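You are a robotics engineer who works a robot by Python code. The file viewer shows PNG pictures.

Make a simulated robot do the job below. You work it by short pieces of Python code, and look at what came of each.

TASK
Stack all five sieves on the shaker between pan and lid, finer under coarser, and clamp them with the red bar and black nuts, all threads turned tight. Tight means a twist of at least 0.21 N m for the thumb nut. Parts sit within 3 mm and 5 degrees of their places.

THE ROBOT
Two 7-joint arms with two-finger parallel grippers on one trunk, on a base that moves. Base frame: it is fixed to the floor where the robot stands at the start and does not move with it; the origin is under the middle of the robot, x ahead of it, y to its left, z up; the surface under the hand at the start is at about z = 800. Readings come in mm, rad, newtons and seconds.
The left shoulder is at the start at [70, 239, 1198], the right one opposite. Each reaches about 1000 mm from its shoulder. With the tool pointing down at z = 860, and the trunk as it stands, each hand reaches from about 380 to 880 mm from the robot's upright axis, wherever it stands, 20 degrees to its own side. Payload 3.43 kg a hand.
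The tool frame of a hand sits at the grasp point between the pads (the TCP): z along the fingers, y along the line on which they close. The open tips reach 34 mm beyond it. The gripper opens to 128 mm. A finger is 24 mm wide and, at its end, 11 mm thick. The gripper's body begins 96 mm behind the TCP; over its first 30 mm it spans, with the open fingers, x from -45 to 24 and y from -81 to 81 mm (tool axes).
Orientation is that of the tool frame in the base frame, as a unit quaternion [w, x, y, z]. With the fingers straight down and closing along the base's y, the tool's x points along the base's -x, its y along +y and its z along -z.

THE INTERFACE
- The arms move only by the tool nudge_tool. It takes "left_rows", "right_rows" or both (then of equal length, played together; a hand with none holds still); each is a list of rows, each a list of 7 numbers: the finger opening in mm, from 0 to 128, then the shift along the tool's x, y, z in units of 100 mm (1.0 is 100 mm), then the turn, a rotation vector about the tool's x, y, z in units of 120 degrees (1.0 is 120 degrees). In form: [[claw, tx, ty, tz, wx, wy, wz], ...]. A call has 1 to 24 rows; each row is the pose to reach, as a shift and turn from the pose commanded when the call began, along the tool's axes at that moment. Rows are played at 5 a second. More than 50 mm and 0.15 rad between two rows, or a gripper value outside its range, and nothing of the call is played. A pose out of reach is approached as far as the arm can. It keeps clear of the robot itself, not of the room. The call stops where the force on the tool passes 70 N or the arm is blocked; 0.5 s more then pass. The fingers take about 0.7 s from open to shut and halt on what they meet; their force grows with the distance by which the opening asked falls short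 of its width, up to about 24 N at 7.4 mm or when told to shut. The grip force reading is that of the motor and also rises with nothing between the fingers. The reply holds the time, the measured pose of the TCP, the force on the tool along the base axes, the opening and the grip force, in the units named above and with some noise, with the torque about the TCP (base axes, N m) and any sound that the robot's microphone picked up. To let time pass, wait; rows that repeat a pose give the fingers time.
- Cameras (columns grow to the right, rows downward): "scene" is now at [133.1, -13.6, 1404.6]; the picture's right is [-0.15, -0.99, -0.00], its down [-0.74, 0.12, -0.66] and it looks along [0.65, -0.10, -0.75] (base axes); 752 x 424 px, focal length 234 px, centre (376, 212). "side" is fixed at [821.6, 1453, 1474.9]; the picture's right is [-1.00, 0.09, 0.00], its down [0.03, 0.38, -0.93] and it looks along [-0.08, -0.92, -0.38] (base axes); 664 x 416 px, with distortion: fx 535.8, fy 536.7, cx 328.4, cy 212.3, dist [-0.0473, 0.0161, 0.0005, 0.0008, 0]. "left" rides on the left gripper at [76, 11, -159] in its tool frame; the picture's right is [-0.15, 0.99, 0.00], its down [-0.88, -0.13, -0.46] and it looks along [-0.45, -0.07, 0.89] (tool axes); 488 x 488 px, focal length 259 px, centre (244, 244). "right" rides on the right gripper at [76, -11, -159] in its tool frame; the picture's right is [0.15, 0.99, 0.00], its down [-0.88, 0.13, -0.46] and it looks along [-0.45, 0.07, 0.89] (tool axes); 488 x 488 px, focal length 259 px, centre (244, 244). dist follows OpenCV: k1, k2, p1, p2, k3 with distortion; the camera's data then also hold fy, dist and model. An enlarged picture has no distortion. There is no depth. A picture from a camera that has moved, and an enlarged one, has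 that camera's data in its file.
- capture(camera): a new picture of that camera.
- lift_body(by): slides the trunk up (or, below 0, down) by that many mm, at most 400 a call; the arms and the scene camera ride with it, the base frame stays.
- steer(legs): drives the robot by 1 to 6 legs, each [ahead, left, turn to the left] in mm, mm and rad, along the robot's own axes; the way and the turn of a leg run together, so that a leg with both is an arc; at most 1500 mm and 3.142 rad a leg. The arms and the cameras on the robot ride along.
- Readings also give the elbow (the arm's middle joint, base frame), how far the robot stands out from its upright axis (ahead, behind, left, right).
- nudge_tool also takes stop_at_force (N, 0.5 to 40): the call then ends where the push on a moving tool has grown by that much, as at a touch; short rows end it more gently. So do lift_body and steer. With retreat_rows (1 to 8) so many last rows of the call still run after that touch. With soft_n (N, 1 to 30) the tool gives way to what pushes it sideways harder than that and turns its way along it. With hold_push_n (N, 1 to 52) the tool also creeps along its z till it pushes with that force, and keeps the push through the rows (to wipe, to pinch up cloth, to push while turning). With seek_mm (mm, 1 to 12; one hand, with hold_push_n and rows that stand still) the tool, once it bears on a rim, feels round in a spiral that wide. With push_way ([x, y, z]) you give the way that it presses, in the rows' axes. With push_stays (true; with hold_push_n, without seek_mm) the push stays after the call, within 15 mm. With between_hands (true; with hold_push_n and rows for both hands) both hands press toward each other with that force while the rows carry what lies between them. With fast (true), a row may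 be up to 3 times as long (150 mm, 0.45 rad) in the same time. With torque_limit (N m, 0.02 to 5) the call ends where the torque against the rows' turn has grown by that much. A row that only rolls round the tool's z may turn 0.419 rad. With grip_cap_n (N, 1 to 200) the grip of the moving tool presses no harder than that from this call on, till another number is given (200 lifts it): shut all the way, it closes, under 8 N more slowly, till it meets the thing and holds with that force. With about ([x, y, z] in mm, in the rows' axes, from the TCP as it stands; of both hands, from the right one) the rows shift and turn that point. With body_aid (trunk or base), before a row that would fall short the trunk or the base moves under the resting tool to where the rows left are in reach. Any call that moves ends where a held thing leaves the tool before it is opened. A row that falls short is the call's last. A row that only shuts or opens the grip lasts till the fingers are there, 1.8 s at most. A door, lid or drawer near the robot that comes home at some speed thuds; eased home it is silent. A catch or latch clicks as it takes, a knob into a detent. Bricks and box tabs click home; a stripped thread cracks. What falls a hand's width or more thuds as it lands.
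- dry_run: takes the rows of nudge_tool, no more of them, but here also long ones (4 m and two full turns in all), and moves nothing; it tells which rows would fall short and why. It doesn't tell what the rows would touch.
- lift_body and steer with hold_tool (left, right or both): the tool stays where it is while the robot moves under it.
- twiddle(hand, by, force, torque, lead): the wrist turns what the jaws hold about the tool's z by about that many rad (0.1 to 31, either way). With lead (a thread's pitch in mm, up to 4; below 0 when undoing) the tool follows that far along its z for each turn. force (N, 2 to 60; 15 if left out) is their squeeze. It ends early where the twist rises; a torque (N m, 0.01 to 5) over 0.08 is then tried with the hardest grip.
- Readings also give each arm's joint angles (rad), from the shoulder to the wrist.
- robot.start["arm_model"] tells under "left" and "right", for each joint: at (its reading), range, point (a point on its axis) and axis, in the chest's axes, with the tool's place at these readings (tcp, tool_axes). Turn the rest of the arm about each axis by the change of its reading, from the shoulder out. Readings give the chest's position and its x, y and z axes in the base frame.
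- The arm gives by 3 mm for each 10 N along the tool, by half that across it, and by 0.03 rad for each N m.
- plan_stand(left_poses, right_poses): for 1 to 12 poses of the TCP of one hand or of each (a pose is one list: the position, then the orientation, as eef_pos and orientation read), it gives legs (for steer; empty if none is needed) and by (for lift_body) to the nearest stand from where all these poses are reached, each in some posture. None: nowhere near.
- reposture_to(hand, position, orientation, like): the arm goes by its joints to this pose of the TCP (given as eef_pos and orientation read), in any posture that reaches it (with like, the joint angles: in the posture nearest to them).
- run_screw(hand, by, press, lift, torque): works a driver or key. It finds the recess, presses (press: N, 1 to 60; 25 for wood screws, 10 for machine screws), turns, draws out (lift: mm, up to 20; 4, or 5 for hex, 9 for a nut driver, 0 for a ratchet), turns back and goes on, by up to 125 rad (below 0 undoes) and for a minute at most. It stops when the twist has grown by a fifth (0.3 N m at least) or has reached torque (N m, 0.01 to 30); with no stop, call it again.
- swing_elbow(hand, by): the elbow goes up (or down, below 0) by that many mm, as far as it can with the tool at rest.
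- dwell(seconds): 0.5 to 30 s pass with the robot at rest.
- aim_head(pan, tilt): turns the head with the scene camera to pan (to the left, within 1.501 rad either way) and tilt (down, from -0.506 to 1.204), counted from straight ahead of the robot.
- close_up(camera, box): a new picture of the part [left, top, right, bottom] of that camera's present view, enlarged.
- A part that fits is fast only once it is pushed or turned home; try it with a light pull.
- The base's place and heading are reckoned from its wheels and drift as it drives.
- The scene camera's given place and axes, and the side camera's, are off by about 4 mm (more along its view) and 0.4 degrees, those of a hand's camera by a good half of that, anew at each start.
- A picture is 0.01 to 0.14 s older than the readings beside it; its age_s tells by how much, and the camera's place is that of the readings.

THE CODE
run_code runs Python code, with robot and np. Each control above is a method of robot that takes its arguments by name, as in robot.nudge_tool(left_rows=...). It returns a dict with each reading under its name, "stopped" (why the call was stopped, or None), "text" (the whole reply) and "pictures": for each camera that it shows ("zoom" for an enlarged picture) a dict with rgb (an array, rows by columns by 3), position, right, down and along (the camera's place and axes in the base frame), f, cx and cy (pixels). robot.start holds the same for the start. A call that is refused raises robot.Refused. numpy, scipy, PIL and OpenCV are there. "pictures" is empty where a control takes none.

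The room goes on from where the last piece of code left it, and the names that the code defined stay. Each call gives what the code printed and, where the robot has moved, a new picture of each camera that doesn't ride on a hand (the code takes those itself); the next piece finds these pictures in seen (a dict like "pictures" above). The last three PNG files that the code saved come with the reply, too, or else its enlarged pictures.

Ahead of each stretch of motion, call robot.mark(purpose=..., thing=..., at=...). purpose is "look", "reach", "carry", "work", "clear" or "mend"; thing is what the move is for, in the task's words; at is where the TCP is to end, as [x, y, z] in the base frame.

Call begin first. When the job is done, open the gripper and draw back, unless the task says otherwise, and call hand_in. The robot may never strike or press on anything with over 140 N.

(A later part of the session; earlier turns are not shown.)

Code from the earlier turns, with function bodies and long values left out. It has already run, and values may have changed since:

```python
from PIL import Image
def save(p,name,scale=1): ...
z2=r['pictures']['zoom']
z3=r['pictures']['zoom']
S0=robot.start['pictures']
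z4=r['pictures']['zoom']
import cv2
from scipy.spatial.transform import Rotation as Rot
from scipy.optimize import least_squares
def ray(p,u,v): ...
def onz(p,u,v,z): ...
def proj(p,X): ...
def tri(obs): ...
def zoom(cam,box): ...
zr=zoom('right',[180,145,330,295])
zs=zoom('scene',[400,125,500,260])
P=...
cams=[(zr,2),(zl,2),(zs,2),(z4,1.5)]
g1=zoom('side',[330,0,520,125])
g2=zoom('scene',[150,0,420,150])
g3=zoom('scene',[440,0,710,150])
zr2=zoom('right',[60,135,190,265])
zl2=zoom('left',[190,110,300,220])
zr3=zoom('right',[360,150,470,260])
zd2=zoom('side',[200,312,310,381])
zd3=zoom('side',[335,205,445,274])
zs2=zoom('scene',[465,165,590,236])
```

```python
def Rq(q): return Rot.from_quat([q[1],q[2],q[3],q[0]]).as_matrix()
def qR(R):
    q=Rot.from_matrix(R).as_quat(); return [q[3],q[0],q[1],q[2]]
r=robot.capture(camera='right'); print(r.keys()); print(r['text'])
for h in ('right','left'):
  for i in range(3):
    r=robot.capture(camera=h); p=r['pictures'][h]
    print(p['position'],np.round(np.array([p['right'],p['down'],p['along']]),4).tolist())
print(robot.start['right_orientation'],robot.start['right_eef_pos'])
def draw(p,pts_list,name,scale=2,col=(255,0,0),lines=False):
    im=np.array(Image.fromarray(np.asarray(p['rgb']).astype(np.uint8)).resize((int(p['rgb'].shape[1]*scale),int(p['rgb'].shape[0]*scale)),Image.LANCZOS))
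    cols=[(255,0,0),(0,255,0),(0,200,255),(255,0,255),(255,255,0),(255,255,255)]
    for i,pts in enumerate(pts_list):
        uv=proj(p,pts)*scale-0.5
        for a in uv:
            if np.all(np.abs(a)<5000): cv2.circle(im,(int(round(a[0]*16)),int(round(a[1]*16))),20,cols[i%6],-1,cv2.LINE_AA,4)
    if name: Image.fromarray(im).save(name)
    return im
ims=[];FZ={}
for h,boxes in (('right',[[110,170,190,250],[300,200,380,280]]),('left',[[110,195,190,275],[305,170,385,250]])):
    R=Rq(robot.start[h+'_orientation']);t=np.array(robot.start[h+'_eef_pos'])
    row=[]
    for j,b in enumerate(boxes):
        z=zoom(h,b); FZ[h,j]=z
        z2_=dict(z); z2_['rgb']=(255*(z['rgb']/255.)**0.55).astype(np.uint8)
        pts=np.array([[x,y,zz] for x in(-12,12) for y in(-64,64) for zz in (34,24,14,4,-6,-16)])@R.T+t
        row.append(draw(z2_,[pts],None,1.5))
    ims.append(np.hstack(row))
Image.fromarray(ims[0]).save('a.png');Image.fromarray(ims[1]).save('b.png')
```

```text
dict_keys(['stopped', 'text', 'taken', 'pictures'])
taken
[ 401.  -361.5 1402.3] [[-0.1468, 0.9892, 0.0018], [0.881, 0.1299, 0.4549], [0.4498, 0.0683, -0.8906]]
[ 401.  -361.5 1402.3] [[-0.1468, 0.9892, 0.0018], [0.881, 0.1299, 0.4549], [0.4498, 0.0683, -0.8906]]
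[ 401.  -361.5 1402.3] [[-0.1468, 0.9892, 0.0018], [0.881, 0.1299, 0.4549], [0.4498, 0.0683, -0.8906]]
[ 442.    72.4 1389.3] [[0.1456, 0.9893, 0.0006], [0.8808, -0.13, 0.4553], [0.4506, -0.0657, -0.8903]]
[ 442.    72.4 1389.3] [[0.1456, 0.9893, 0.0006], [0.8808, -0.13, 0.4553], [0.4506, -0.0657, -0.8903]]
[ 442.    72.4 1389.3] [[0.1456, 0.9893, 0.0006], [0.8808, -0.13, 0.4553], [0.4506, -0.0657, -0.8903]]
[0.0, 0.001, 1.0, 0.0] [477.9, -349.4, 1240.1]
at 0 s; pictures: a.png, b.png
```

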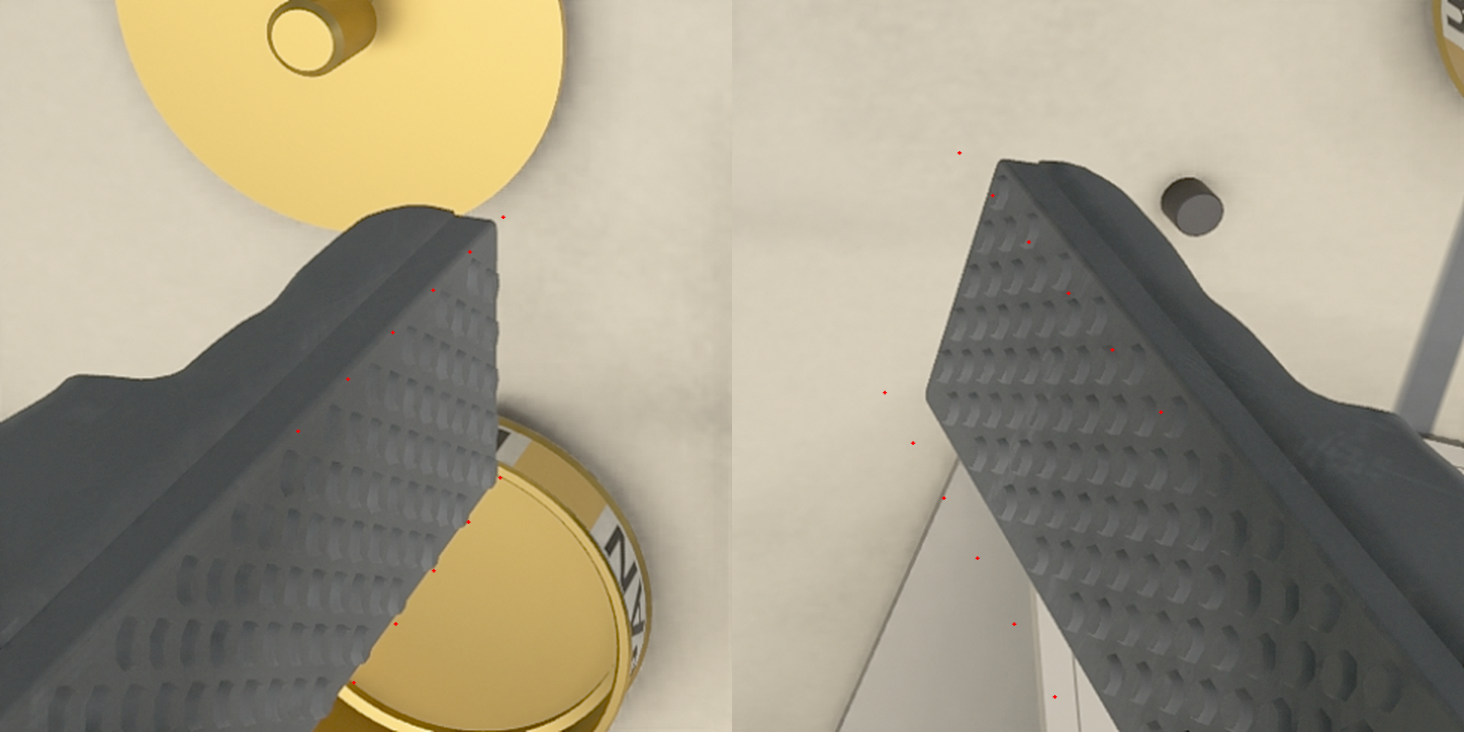

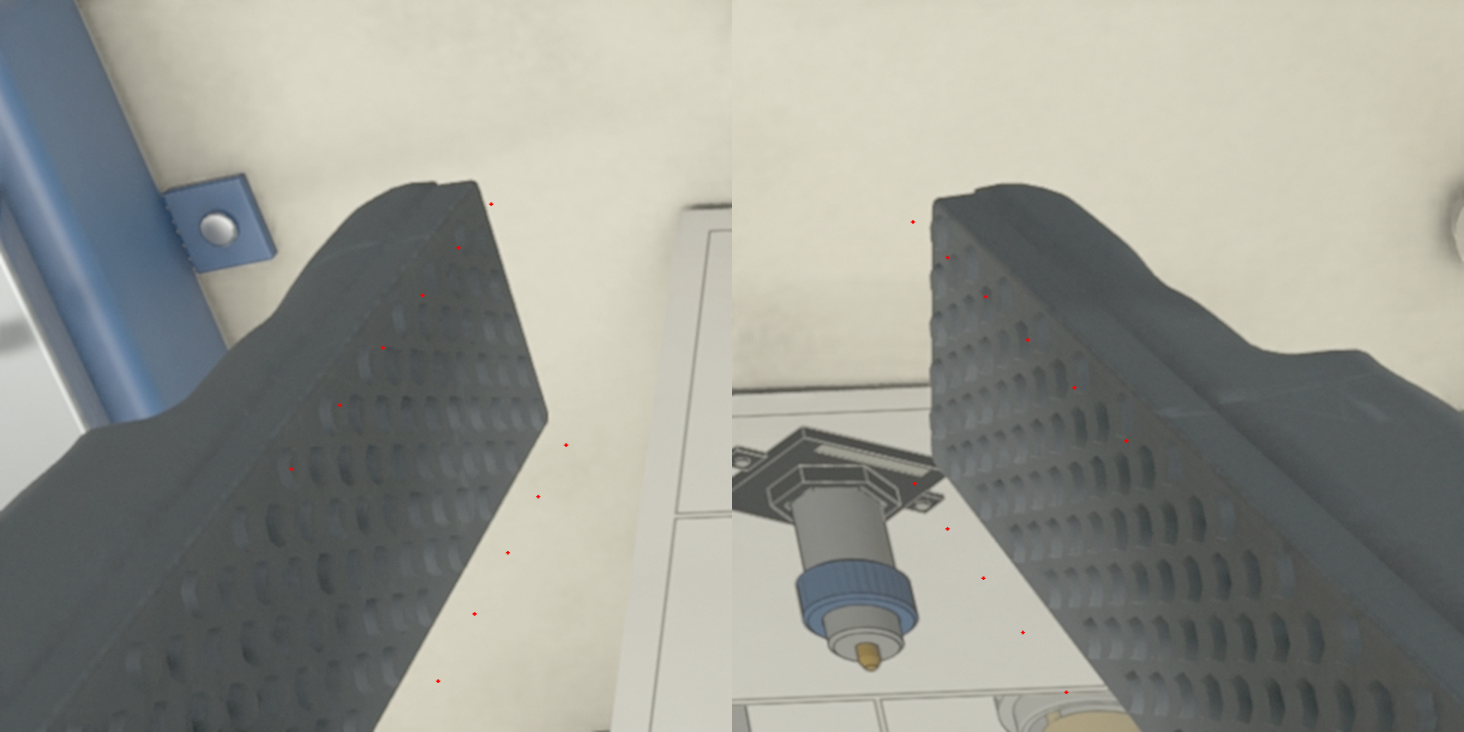

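```python
SC={}
cen={'right':[(62.5,305),(155,316),(362,338.5),(442,347.5)],'left':[(56,341.5),(135.5,333),(342,310),(433,300.5)]}
for h,n in (('right','a.png'),('left','b.png')):
    row=[]
    for j,(u,v) in enumerate(cen[h]):
        z=zoom(h,[u-20,v-20,u+20,v+20]); SC[h,j]=z
        row.append((255*(z['rgb']/255.)**0.5).astype(np.uint8))
        print(z['f'],z['cx'],z['cy'])
    Image.fromarray(np.vstack([np.hstack(row[:2]),np.hstack(row[2:])])).save(n)
g4=zoom('scene',[170,0,410,136]); 
Image.fromarray((255*(g4['rgb']/255.)**0.6).astype(np.uint8)).resize((1504,848),Image.LANCZOS).save('c.png')
```

```text
3155.5 2458.3 -500.2
3155.5 1329.8 -634.4
3155.5 -1195.6 -908.9
3155.5 -2171.6 -1018.7
3155.5 2537.6 -945.5
3155.5 1567.7 -841.8
3155.5 -951.6 -561.2
3155.5 -2061.8 -445.3
at 0 s; pictures: a.png, b.png, c.png
```

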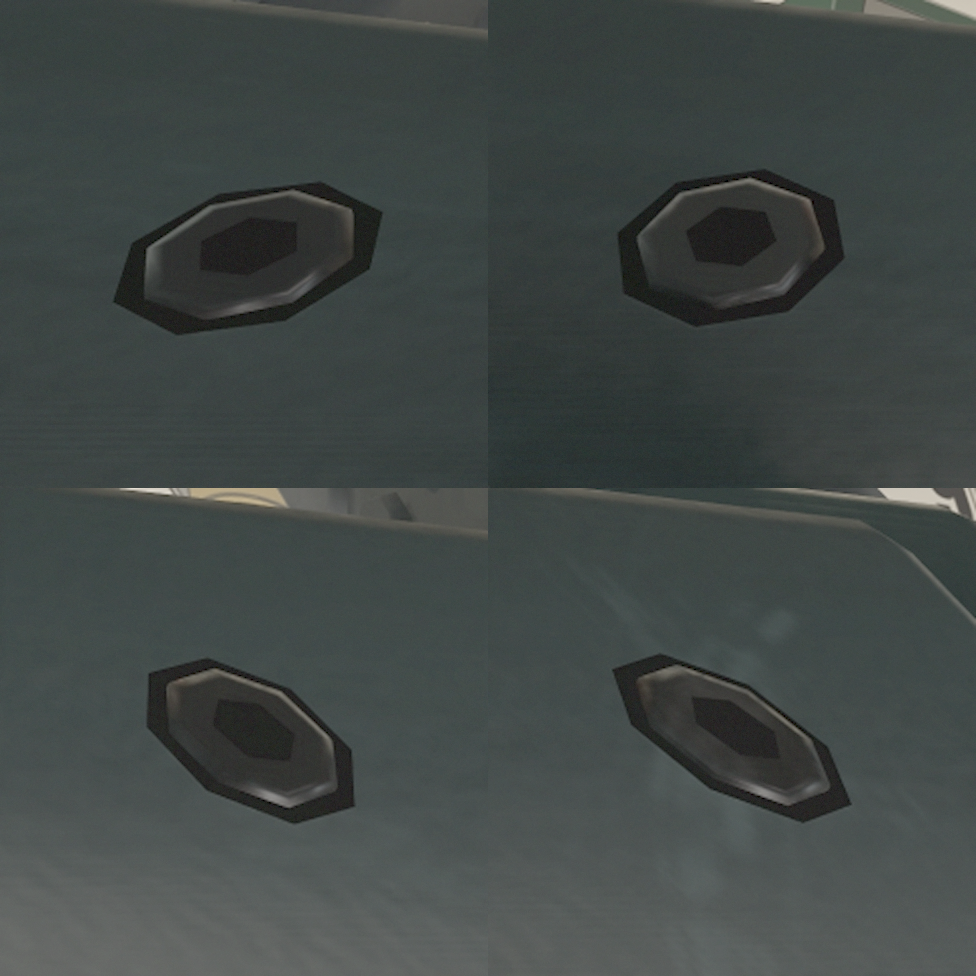

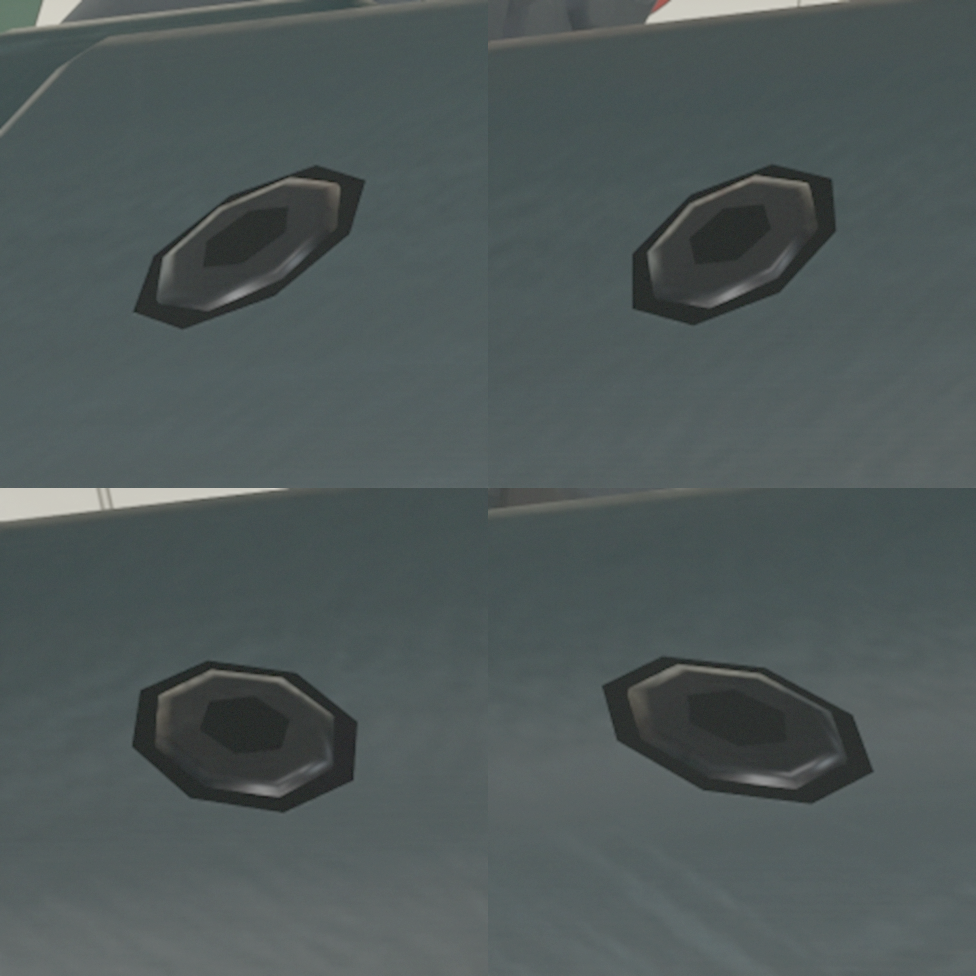

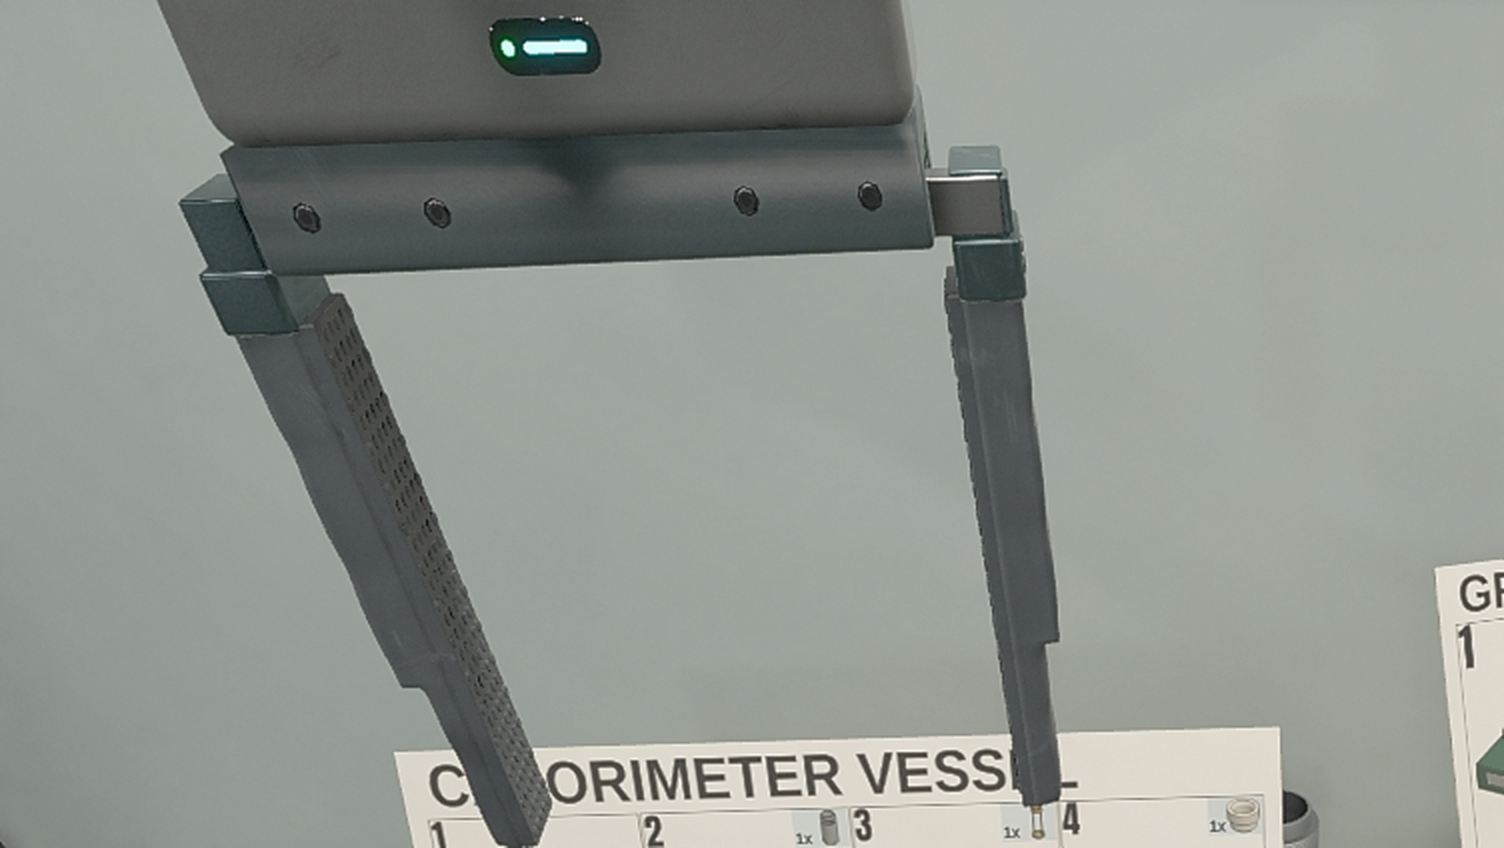

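```python
def camR(p): 
    M=np.array([p['right'],p['down'],p['along']],float).T
    U,_,Vt=np.linalg.svd(M); return U@Vt
def corr(p,c):
    # c: 3 shift (camera axes, mm), 3 rot (camera axes, mrad)
    R=camR(p); q=dict(p); q['position']=np.array(p['position'])+R@c[:3]
    R2=R@Rot.from_rotvec(np.array(c[3:])/1000).as_matrix()
    q['right'],q['down'],q['along']=R2.T; return q
OBS=[] # cam, pic, point, u, v
for k,v in P.items():
    for (c,s),u,n in zip(cams,v,['right','left','scene','side']):
        if u: OBS.append((n,c,k,u[0]/s,u[1]/s))
def add(k,*l):
    for n,c,s,u,v in l: OBS.append((n,c,k,u/s,v/s))
add('nut1',('left',zl2,2,786,317),('right',zr3,2,781,462),('side',zd3,2,714,528),('scene',z2,1,609.5,296.5))
add('nut2',('right',zr2,2,178,177),('scene',zs2,2,1118,573),('side',z4,1.5,516,296))
add('knob',('right',zr2,2,623,296),('scene',zs2,2,684,551),('side',z4,1.5,525,322))
add('pellet',('left',zl2,2,29,783),('side',zd3,2,224,215),('scene',zs,2,243,607))
add('tape1',('left',zl2,2,153,11),('right',zr3,2,384,44),('side',zd3,2,925,337))
GO=[] # cam,pic,hand,feature,u,v
for h,l in (('right',[(248.5,257),(243,246.5),(251.5,251),(243,248.5)]),('left',[(250,245.5),(245.5,243),(246,247),(249,240)])):
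    for j,(u,v) in enumerate(l): GO.append((h,SC[h,j],h,'s%d'%j,u,v))
for h,j,f,u,v in [('right',0,'t+-',496,220),('right',0,'t--',497,482),('right',1,'t++',269,159),('right',1,'t-+',193,396),('left',0,'t+-',476,181),('left',0,'t--',549,417),('left',1,'t++',202,199),('left',1,'t-+',200,462)]:
    GO.append((h,FZ[h,j],h,f,u/1.5,v/1.5))
for f,u,v in [('s3',306,218),('s2',437,213),('s1',746,201),('s0',870,196),('t++',535,846),('t-+',551,803)]: GO.append(('scene',g4,'left',f,u/2,v/2))
for f,u,v in [('s3',498,73),('s2',573,69),('s1',750,63),('s0',821,61),('t+-',544,486),('t--',507,461),('t++',252,509)]: GO.append(('scene',g3,'right',f,u/1.5,v/1.5))
for h,f,u,v in [('left','t--',297,512),('left','t+-',341,512),('right','t--',246,384),('right','t+-',281,385)]: GO.append(('side',g1,h,f,u/1.5,v/1.5))
names=sorted(set(o[2] for o in OBS)); CN=['right','left','scene','side']
X0=np.array([tri([(o[1],o[3],o[4]) for o in OBS if o[2]==k])[0] for k in names])
def feat(f,g):
    a,w,zt,xs,y1,y2,zs_=g
    if f[0]=='s': return np.array([xs,[-y2,-y1,y1,y2][int(f[1])],zs_])
    return np.array([w*(1 if f[1]=='+' else -1),a*(1 if f[2]=='+' else -1),zt])
g0=np.array([64,12,34,24,28,52,-108.]); gs=np.array([0.7,0.5,0.5,0.5,10,10,10])
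def res(x,verbose=False):
    C=dict(zip(CN,x[:24].reshape(4,6))); g=x[24:31]; E=dict(zip(['right','left'],x[31:43].reshape(2,6))); XX=dict(zip(names,x[43:].reshape(-1,3)))
    r=[]
    for n,p,k,u,v in OBS:
        e=proj(corr(p,C[n]),XX[k])[0]-[u,v]; r+=list(e/(1.5 if 'base' in k else 0.6))
        if verbose and np.abs(e).max()>1: print(n,k,e)
    for n,p,h,f,u,v in GO:
        R=Rot.from_rotvec(E[h][3:]/1000).as_matrix()@Rq(robot.start[h+'_orientation']);t=np.array(robot.start[h+'_eef_pos'])+E[h][:3]
        e=proj(corr(p,C[n]),R@feat(f,g)+t)[0]-[u,v]; r+=list(e/1.2)
        if verbose and np.abs(e).max()>1: print(n,h,f,e)
    for n in CN:
        s=(2.3,4.0) if n in('right','left') else (4,7)
        r+=list(C[n][:3]/s[0])+list(C[n][3:]/s[1])
    r+=list((g-g0)/gs)
    for h in E: r+=list(E[h][:3]/0.5)+list(E[h][3:]/1.5)
    return np.array(r)
sol=least_squares(res,np.concatenate([np.zeros(24),g0,np.zeros(12),X0.ravel()]),loss='soft_l1')
x=sol.x; res(x,True); print(sol.cost)
CAL=dict(zip(CN,x[:24].reshape(4,6))); print(CAL); G=x[24:31]; print(G); print(x[31:43])
cov=np.linalg.inv(sol.jac.T@sol.jac); print(np.sqrt(np.diag(cov))[:31])
W=dict(zip(names,x[43:].reshape(-1,3)))
for k in W: print(k,W[k])
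for h in('right','left'):
    R=Rq(robot.start[h+'_orientation']);t=np.array(robot.start[h+'_eef_pos']); q=corr(S0[h],CAL[h])
    print(h,R.T@(q['position']-t),np.round(R.T@camR(q),4).T.tolist())
```

```text
right bFR [0.13 1.18]
scene bFR [0.09 1.43]
scene bFL [1.11 0.95]
left nut1 [ 1.1  -0.23]
scene nut1 [ 1.37 -0.69]
right right t-- [-1.76 -0.88]
right right t-+ [-0.28  1.29]
left left t-- [0.32 1.86]
left left t-+ [ 0.13 -1.81]
side left t-- [1.07 0.79]
side right t-- [1.06 0.56]
34.052440377224045
{'right': array([-0.34, -0.65,  2.94,  0.81, -4.67,  0.49]), 'left': array([-0.91,  1.76,  1.65, -2.16,  4.38, -3.14]), 'scene': array([ 7.63,  4.93, -3.31,  1.87, -4.87, -1.24]), 'side': array([ 0.36, -0.81, -0.59, -2.33,  1.33,  4.04])}
[  65.01   11.79   33.89   23.52   29.39   53.56 -105.32]
[-0.3   0.09  0.27 -0.23  1.15  1.96  0.27  0.02 -0.14  0.46 -0.37 -0.93]
[0.55 0.75 0.86 2.36 1.3  1.23 0.52 0.73 0.79 2.45 1.13 1.18 0.85 1.2  0.98 2.55 1.36 1.26 2.34 2.41 3.1  1.37 1.49 2.55 0.18 0.09 0.5  0.4  0.12
 0.22 0.64]
bBL [ 502.84 -181.61  810.61]
bBR [ 522.96 -360.41  809.87]
bFL [ 469.96 -185.18  809.94]
bFR [ 489.56 -364.18  809.34]
hC [ 496.24 -272.96  810.1 ]
hL [ 488.25 -201.25  810.41]
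hR [ 504.44 -344.76  810.24]
knob [ 551.51 -560.85  835.68]
nut1 [518.32 135.81 815.1 ]
nut2 [ 540.86 -694.68  815.32]
pFL [ 579.66 -252.4   858.99]
pFR [ 590.27 -425.95  859.37]
pellet [604.86 -68.01 809.72]
rodLbase [ 641.13 -263.73  860.62]
rodLtop [ 640.98 -263.03 1069.09]
rodRbase [ 649.91 -407.24  861.63]
rodRtop [ 650.33 -407.57 1069.09]
scrL [ 638.57 -223.59  805.09]
tape1 [434.63  -1.11 797.57]
right [  76.07  -12.48 -159.29] [[0.1462, 0.9893, 0.0022], [-0.8812, 0.1312, -0.4542], [-0.4496, 0.0645, 0.8909]]
left [  75.34    9.51 -159.78] [[-0.1429, 0.9897, -0.0034], [-0.8791, -0.1285, -0.459], [-0.4547, -0.0626, 0.8884]]
at 0 s; pictures: none, as the robot has not moved
```

```python
from scipy.ndimage import map_coordinates, gaussian_filter
def C_(n,p): return corr(p,CAL[n])
def circ(c,r,n=90,a0=0,a1=360):
    a=np.radians(np.linspace(a0,a1,n,endpoint=False)); return np.array(c)+np.stack([r*np.cos(a),r*np.sin(a),0*a],1)
def fitc(pts,r=None):
    pts=np.array(pts)[:,:2]
    f=lambda x: np.linalg.norm(pts-x[:2],axis=1)-(x[2] if r is None else r)
    c0=pts.mean(0); s=least_squares(f,[c0[0],c0[1],np.linalg.norm(pts-c0,axis=1).mean()],loss='soft_l1',f_scale=0.3)
    return s.x,np.abs(s.fun).mean()
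def pick(n,p,s,uv,z,r=None):
    q=C_(n,p); return fitc([onz(q,u/s,v/s,z) for u,v in uv],r)
for z in (828,830,832,834):
    print(z,'1mm L',pick('left',zl2,2,[(81,385),(310,153),(547,405),(325,642)],z),
      'R',pick('right',zr3,2,[(194,480),(470,218),(633,370),(345,627)],z),
      'side',pick('side',zd3,2,[(396,262),(610,177),(837,275),(620,360)],z))
z=831
print('pan',pick('scene',zs2,2,[(137,168),(265,86),(509,238),(375,322)],z))
print('0.5',pick('side',zd2,2,[(99,445),(480,208),(761,380),(370,608)],z),pick('scene',z2,1,[(279,100),(337,65),(363,78),(303,115)],z))
print('4',pick('side',z3,1,[(103,138),(183,96),(249,126),(168,172)],z))
print('2',pick('side',z3,1,[(338,212),(416,170),(495,215),(416,259)],z),pick('scene',z2,1,[(250,182),(315,138),(347,156),(280,202)],z))
print('0.2',pick('scene',zs,2,[(1068,44),(1122,20),(1226,74),(1170,98)],z))
for z in (806,808,810,812): print('lid',z,pick('scene',zs2,2,[(432,565),(570,470),(857,670),(718,768)],z),pick('right',zr2,2,[(468,240),(620,83),(837,290),(660,452)],z))
for z in (862,864,866): print('ring in',z,pick('right',zr,2,[(250,565),(395,437),(538,570),(392,697)],z),'out',pick('right',zr,2,[(232,570),(395,422),(554,570),(392,716)],z),pick('side',z4,1.5,[(349,382),(430,358),(513,383),(430,411)],z))
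print('nut',pick('left',zl2,2,[(720,316),(787,247),(854,316),(785,387)],815))
print('hole',pick('right',zr,2,[(411,129),(426,114),(442,129),(426,145)],810),pick('right',zr,2,[(607,136),(638,105),(670,136),(638,168)],810))
print('knob',pick('right',zr2,2,[(594,290),(621,263),(658,298),(631,325)],834))
sc=C_('scene',S0['scene'])
for k,(u,v) in {'p1 FL':(247,216),'p1 FR':(376,212),'p2 FL':(408,174),'p2 FR':(500,157),'tab FL':(93,326),'tab FR':(716,201),'tab BR':(580,121),'tab BL':(176,170),'cage':(523,181),'holder':(452,178),'bombhead':(386,174),'grey disc':(233,205)}.items(): print(k,onz(sc,u,v,798))
print('p1 top L',tri([(C_('scene',g4),395/2,752/2),(C_('side',z4),199/1.5,187/1.5)]))
print('holder top',tri([(C_('scene',zs),810/2,210/2),(C_('right',zr),117/2,890/2)]))
print('mill spindle',tri([(C_('scene',z2),155,206),(C_('side',zd3),855/2,728/2)]))
```

```text
828 1mm L (array([521.29,  23.04,  54.48]), np.float64(0.10999342258183908)) R (array([521.99,  27.33,  53.93]), np.float64(0.0329402362356781)) side (array([518.27,  14.46,  55.16]), np.float64(0.8251049786944229))
830 1mm L (array([521.02,  23.22,  54.29]), np.float64(0.10960120476669033)) R (array([521.57,  25.97,  53.74]), np.float64(0.03282493811759579)) side (array([519.2 ,  18.91,  54.99]), np.float64(0.8225888773978465))
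832 1mm L (array([520.74,  23.39,  54.1 ]), np.float64(0.10920898493488629)) R (array([521.15,  24.61,  53.55]), np.float64(0.03270963966776819)) side (array([520.14,  23.35,  54.82]), np.float64(0.8200724455124533))
834 1mm L (array([520.47,  23.56,  53.9 ]), np.float64(0.10881676406322782)) R (array([520.73,  23.25,  53.36]), np.float64(0.032594341360372425)) side (array([521.07,  27.79,  54.65]), np.float64(0.8175556723796795))
pan (array([ 706.  , -535.59,   54.38]), np.float64(0.09302303792814648))
0.5 (array([926.56, 561.02,  54.36]), np.float64(0.05090835525444426)) (array([925.16, 563.2 ,  55.27]), np.float64(1.124585835504492))
4 (array([933.26, 411.37,  54.14]), np.float64(0.6789081847775442))
2 (array([759.44, 532.54,  53.85]), np.float64(1.0033036401983928)) (array([760.98, 534.86,  55.67]), np.float64(0.952403942307745))
0.2 (array([ 998.51, -787.04,   53.79]), np.float64(0.05301806735761616))
lid 806 (array([ 554.42, -564.39,   54.81]), np.float64(0.25641867681471275)) (array([ 552.12, -562.03,   54.65]), np.float64(0.039073303823773387))
lid 808 (array([ 552.99, -562.56,   54.63]), np.float64(0.2555615905640707)) (array([ 551.61, -561.36,   54.46]), np.float64(0.03894162965402792))
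lid 810 (array([ 551.56, -560.74,   54.44]), np.float64(0.2547044969802279)) (array([ 551.1 , -560.68,   54.28]), np.float64(0.03880995522199093))
lid 812 (array([ 550.13, -558.92,   54.26]), np.float64(0.2538473960685401)) (array([ 550.6 , -560.01,   54.09]), np.float64(0.038678280680134236))
ring in 862 (array([ 646.07, -335.23,   50.25]), np.float64(0.2272039406587929)) out (array([ 647.43, -335.4 ,   56.56]), np.float64(0.08612676861204349)) (array([ 644.67, -345.17,   56.39]), np.float64(0.017180664044207816))
ring in 864 (array([ 645.17, -335.32,   50.06]), np.float64(0.22635891639494687)) out (array([ 646.52, -335.49,   56.35]), np.float64(0.0858062647265232)) (array([ 645.25, -339.31,   56.21]), np.float64(0.017124689838349028))
ring in 866 (array([ 644.26, -335.42,   49.87]), np.float64(0.22551388584801835)) out (array([ 645.61, -335.59,   56.14]), np.float64(0.08548576043413014)) (array([ 645.82, -333.45,   56.02]), np.float64(0.01706871562951129))
nut (array([518.59, 135.5 ,  15.64]), np.float64(0.12957051580211187))
hole (array([ 504.43, -344.58,    5.2 ]), np.float64(0.07599247891093008)) (array([ 496.33, -272.8 ,   10.59]), np.float64(0.1346848790878017))
knob (array([ 551.36, -560.64,    8.94]), np.float64(0.1417076119824272))
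p1 FL [702.71 338.47 798.  ]
p1 FR [653.11 -98.64 798.  ]
p2 FL [ 834.62 -256.58  798.  ]
p2 FR [ 884.59 -678.16  798.  ]
tab FL [394.72 634.72 798.  ]
tab FR [  518.08 -1308.08   798.  ]
tab BR [ 1114.59 -1245.64   798.  ]
tab BL [1007.21  680.14  798.  ]
cage [ 724.09 -688.58  798.  ]
holder [ 783.81 -422.3   798.  ]
bombhead [ 848.31 -169.15  798.  ]
grey disc [763.95 398.52 798.  ]
p1 top L (array([ 787.84,  259.27, 1129.85]), [36.9, 36.9])
holder top (array([ 767.48, -417.62,  901.98]), [1.1, 1.1])
mill spindle (array([579.73, 516.52, 967.31]), [0.5, 0.5])
at 0 s; pictures: none, as the robot has not moved
```

```python
print('p1 top R',tri([(C_('scene',g4),1280/2,727/2),(C_('side',z4),199/1.5,187/1.5)]))
print('p1 top L',onz(C_('scene',g4),395/2,752/2,1062))
print('p2 top',onz(sc,400,91,1062),onz(sc,500,78,1062))
print('post foot',onz(C_('side',z3),57,378,798),onz(C_('side',z3),30,380,798),'back edge',onz(C_('side',z3),80,5,798),onz(C_('side',z3),58,200,798))
R0=np.diag([-1.,1,-1])
def RY(psi): return Rot.from_euler('z',psi,degrees=True).as_matrix()@R0
def pose(p,psi): return [float(a) for a in p]+[float(a) for a in qR(RY(psi))]
SH=np.array([645.6,-335.3])
def ps(**k):
    r=robot.plan_stand(**k); print({a:b for a,b in r.items() if a not in('pictures','text','stopped')})
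ps(right_poses=[pose([706,-535,846],-46),pose([*SH,1140],-46),pose([*SH,908],-46)])
ps(right_poses=[pose([998,-787,846],-46),pose([998,-787,1000],-46)])
ps(right_poses=[pose([998,-787,846],-46),pose([*SH,1140],-46),pose([*SH,935],-46)])
ps(left_poses=[pose([926,561,846],0),pose([933,411,846],0),pose([760,533,846],0),pose([521,23,846],-20),pose([*SH,1140],-46),pose([*SH,960],-46)])
ps(left_poses=[pose([926,561,846],0),pose([933,411,846],0),pose([521,23,846],-20),pose([*SH,1140],-46),pose([*SH,960],-46),pose([518,136,835],-20)],right_poses=[pose([*SH,1140],-46),pose([*SH,935],-46),pose([496,-273,834],-84),pose([541,-695,835],-20)])
AM=robot.start['arm_model']
def fk(h,q):
    m=AM[h]; R=np.eye(3); t=np.zeros(3); pts=[]
    for a,p,ax,qq in zip(m['at'],m['point'],m['axis'],q):
        p=np.array(p);ax=np.array(ax)/np.linalg.norm(ax); pts.append(R@p+t)
        Rj=Rot.from_rotvec(ax*(qq-a)).as_matrix(); t=R@(p-Rj@p)+t; R=R@Rj
    return R@np.array(m['tcp'])+t,R@np.array(m['tool_axes']).T,np.array(pts)
for h in AM:
    p=np.array(AM[h]['point']); print(np.linalg.norm(p[3]-p[1]),np.linalg.norm(p[5]-p[3]),np.linalg.norm(np.array(AM[h]['tcp'])-p[5]))
zz=zoom('scene',[470,85,610,164]); save(zz,'a.png',1.5)
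zz=zoom('side',[170,90,370,300]); save(zz,'b.png',1.5)
```

```text
p1 top R (array([ 801.59, -118.17, 1063.99]), [0.1, 0.1])
p1 top L [ 847.33  302.45 1062.  ]
p2 top [ 979.1  -235.94 1062.  ] [1038.41 -648.5  1062.  ]
post foot [995.   640.61 798.  ] [1011.68  640.86  798.  ] back edge [1042.71  128.11  798.  ] [1020.66  443.74  798.  ]
{'legs': [[75.0, -75.0, 0.0]], 'by': 0.0}
{'legs': [[375.0, -300.0, 0.0]], 'by': 0.0}
{'legs': [[375.0, -375.0, 0.0]], 'by': 0.0}
{'legs': [[300.0, 75.0, 0.0], [0.0, 0.0, -0.524]], 'by': 100.0}
{'legs': [[375.0, 0.0, 0.0], [0.0, 0.0, -0.524]], 'by': 200.0}
429.6485773280298 338.1832343567611 236.00495757504754
429.63976771244063 338.2176518161049 236.00434318037455
at 0 s; pictures: scene, side, a.png, b.png
```

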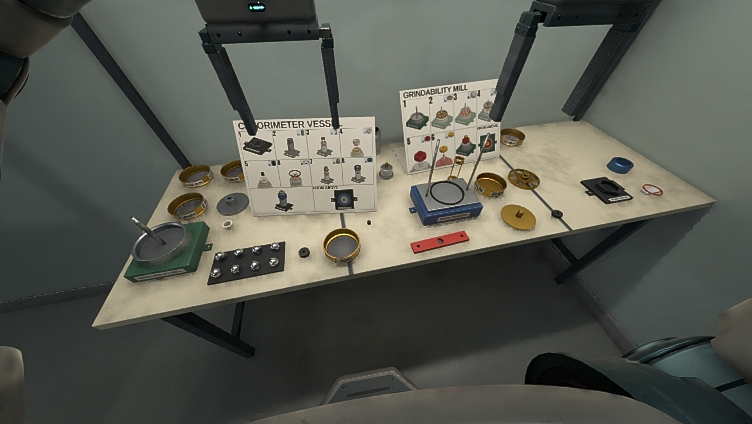

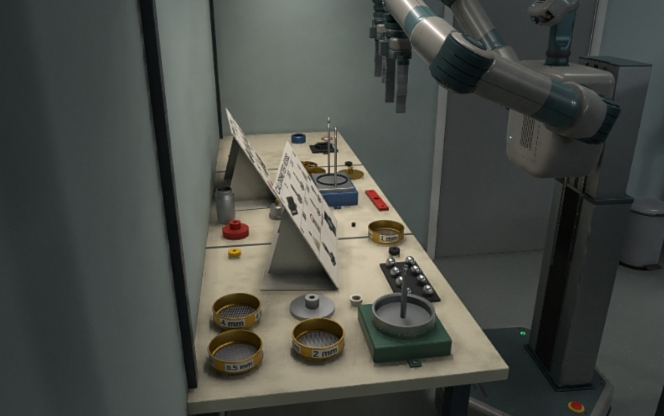

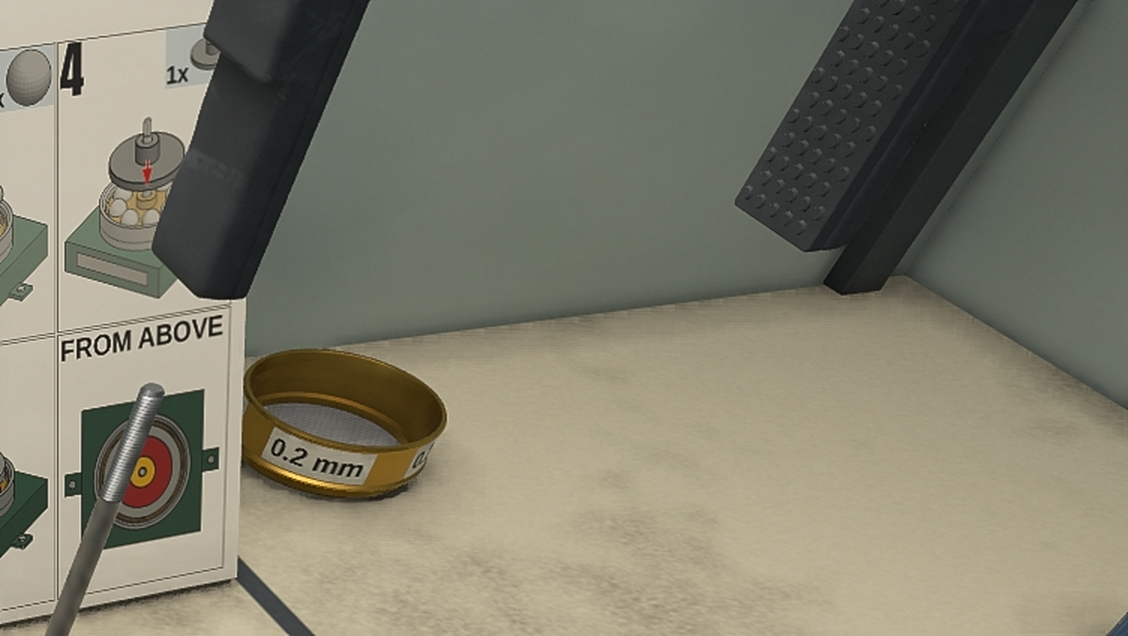

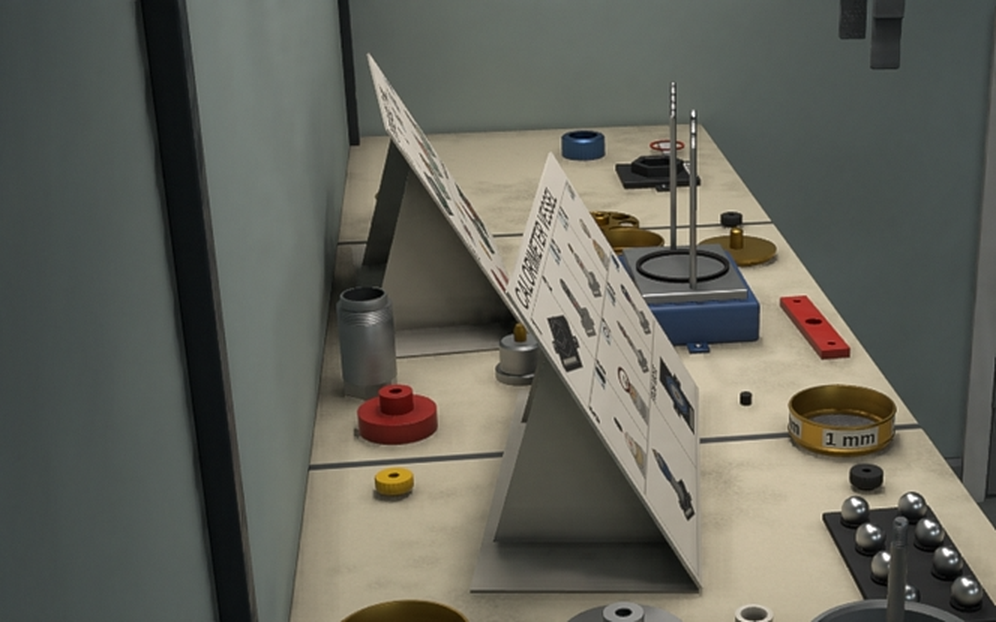

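```python
from scipy.spatial.transform import Slerp
ST={k:v for k,v in robot.start.items() if k not in('pictures','arm_model')}
def upd(r,show=None):
    for k,v in r.items():
        if k!='pictures': ST[k]=v
    if show: rep(show,r)
    return r
def cur(h): return np.array(ST[h+'_eef_pos'],float),Rq(ST[h+'_orientation'])
def yaw(R): return float(np.degrees(np.arctan2(-R[0,1],R[1,1])))
def rep(h,r=None):
    t,R=cur(h)
    print(h,'t=%.1f'%ST['clock'],t,'yaw %.1f'%yaw(R),'tilt',np.round(R[:2,2]*1000,1),'F',ST[h+'_contact_force'],'T',ST[h+'_wrist_torque'],'w',ST[h+'_grip_width'],'g',ST[h+'_finger_force'],'stop:',ST['stopped'])
    print('   q',ST[h+'_joint angles'],'elbow',ST[h+'_elbow'],'base',ST['robot x, y, heading'],'chest',ST['chest position'])
    if r is not None:
        known=('clock','left_','right_','trunk travel','robot x','stands out','chest ','head pan')
        for l in r['text'].split('\n'):
            if not l.startswith(known): print('   |',l)
def dense(pts,rad):
    # polyline with rounded corners; returns samples and waypoint parameter
    pts=[np.array(p,float) for p in pts]; n=len(pts); out=[pts[0]]; par=[0.]
    if np.isscalar(rad): rad=[rad]*(n-2)
    def line(b,pb):
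        a=out[-1];pa=par[-1]
        for s in np.linspace(0,1,41)[1:]: out.append(a+(b-a)*s);par.append(pa+(pb-pa)*s)
    for i in range(1,n-1):
        l0=np.linalg.norm(pts[i]-pts[i-1]);l1=np.linalg.norm(pts[i+1]-pts[i])
        f0=min(rad[i-1]/max(l0,1e-6),0.5 if i>1 else 0.9);f1=min(rad[i-1]/max(l1,1e-6),0.5 if i<n-2 else 0.9)
        a=pts[i]+(pts[i-1]-pts[i])*f0;b=pts[i]+(pts[i+1]-pts[i])*f1
        line(a,i-f0)
        for s in np.linspace(0,1,41)[1:]:
            out.append((1-s)**2*a+2*s*(1-s)*pts[i]+s*s*b);par.append((1-s)**2*(i-f0)+2*s*(1-s)*i+s*s*(i+f1))
    line(pts[-1],n-1.)
    return np.array(out),np.array(par)
def plan(h,wps,claw,rad=60,v=42,n=None,start=None,w=0.125):
    # wps: list of (pos, yaw or R); claw: number or (from,to)
    t0,Rc=start or cur(h)
    pts=[t0]+[np.array(a[0],float) for a in wps]
    Rs=[Rc]+[RY(a[1]) if np.isscalar(a[1]) else a[1] for a in wps]
    D,par=dense(pts,rad); sl=Slerp(np.arange(len(Rs)),Rot.from_matrix(Rs)); par=np.clip(par,0,len(Rs)-1)
    RR=sl(par); da=(RR[:-1].inv()*RR[1:]).magnitude()
    ds=np.maximum(np.linalg.norm(np.diff(D,axis=0),axis=1)/v,da/w)+1e-9; s=np.concatenate([[0],np.cumsum(ds)]); L=s[-1]
    N=n or max(2,int(np.ceil(L+min(2.0,L))))
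    if n is None and N>24 and L<24.5: N=24
    k=np.arange(N)+0.5; wt=np.minimum(1,np.minimum(k,N-k)/2.0); u=np.cumsum(wt)/wt.sum()*L
    rows=[];ab=[]
    for i,x in enumerate(u):
        p=np.array([np.interp(x,s,D[:,j]) for j in range(3)]); R=sl(np.interp(x,s,par)).as_matrix()
        c=claw if np.isscalar(claw) else claw[0]+(claw[1]-claw[0])*min(1,(i+1)/max(1,N*0.6))
        rows.append([float(c),*map(float,Rc.T@(p-t0)/100),*map(float,Rot.from_matrix(Rc.T@R).as_rotvec()/np.radians(120))]); ab.append([*p,yaw(R)])
    return rows,np.array(ab)
def dry(h,rows):
    r=robot.dry_run(**{h+'_rows':rows}); return r['text']
def go(h,wps,claw,rad=60,v=42,n=None,**kw):
    rows,ab=plan(h,wps,claw,rad,v,n)
    return upd(robot.nudge_tool(**{h+'_rows':rows},**kw),h)
def rowsto(h,wps,claw=128):
    t0,Rc=cur(h)
    return [[claw,*map(float,Rc.T@(np.array(p)-t0)/100),*map(float,Rot.from_matrix(Rc.T@(RY(y) if np.isscalar(y) else y)).as_rotvec()/np.radians(120))] for p,y in wps]
r=robot.dry_run(right_rows=rowsto('right',[([690,-540,1130],-25),([705,-535,846],-25),([705,-535,1140],-35),([*SH,1140],-46),([*SH,908],-46)]))
print({a:b for a,b in r.items() if a!='pictures'})
rows,ab=plan('right',[([700,-545,1130],-25),([705,-535,930],-25)],128,rad=90); print(ab)
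```

```text
{'stopped': None, 'text': 'right hand would fall short: row 2, 3 (row 2: joint 1, 2 at its end (1 is at the shoulder); short by 60.0 mm and 0.0 rad; another posture of the arm reaches the last pose; with body_aid the robot looks for a place from which the rows are in reach)', 'right hand would fall short': 'row 2, 3 (row 2: joint 1, 2 at its end (1 is at the shoulder); short by 60.0 mm and 0.0 rad; another posture of the arm reaches the last pose; with body_aid the robot looks for a place from which the rows are in reach)'}
[[ 485.15 -355.78 1236.51   -0.93]
 [ 506.89 -374.93 1225.73   -3.36]
 [ 535.88 -400.46 1211.36   -6.61]
 [ 564.86 -425.99 1196.99   -9.86]
 [ 593.85 -451.52 1182.62  -13.11]
 [ 622.84 -477.05 1168.25  -16.35]
 [ 651.49 -502.18 1152.67  -19.73]
 [ 676.63 -523.44 1128.2   -24.03]
 [ 693.95 -536.79 1093.57  -25.  ]
 [ 701.55 -540.84 1053.44  -25.  ]
 [ 702.94 -539.11 1012.3   -25.  ]
 [ 703.97 -537.06  971.15  -25.  ]
 [ 704.74 -535.51  940.29  -25.  ]
 [ 705.   -535.    930.    -25.  ]]
at 0 s; pictures: scene, side
```

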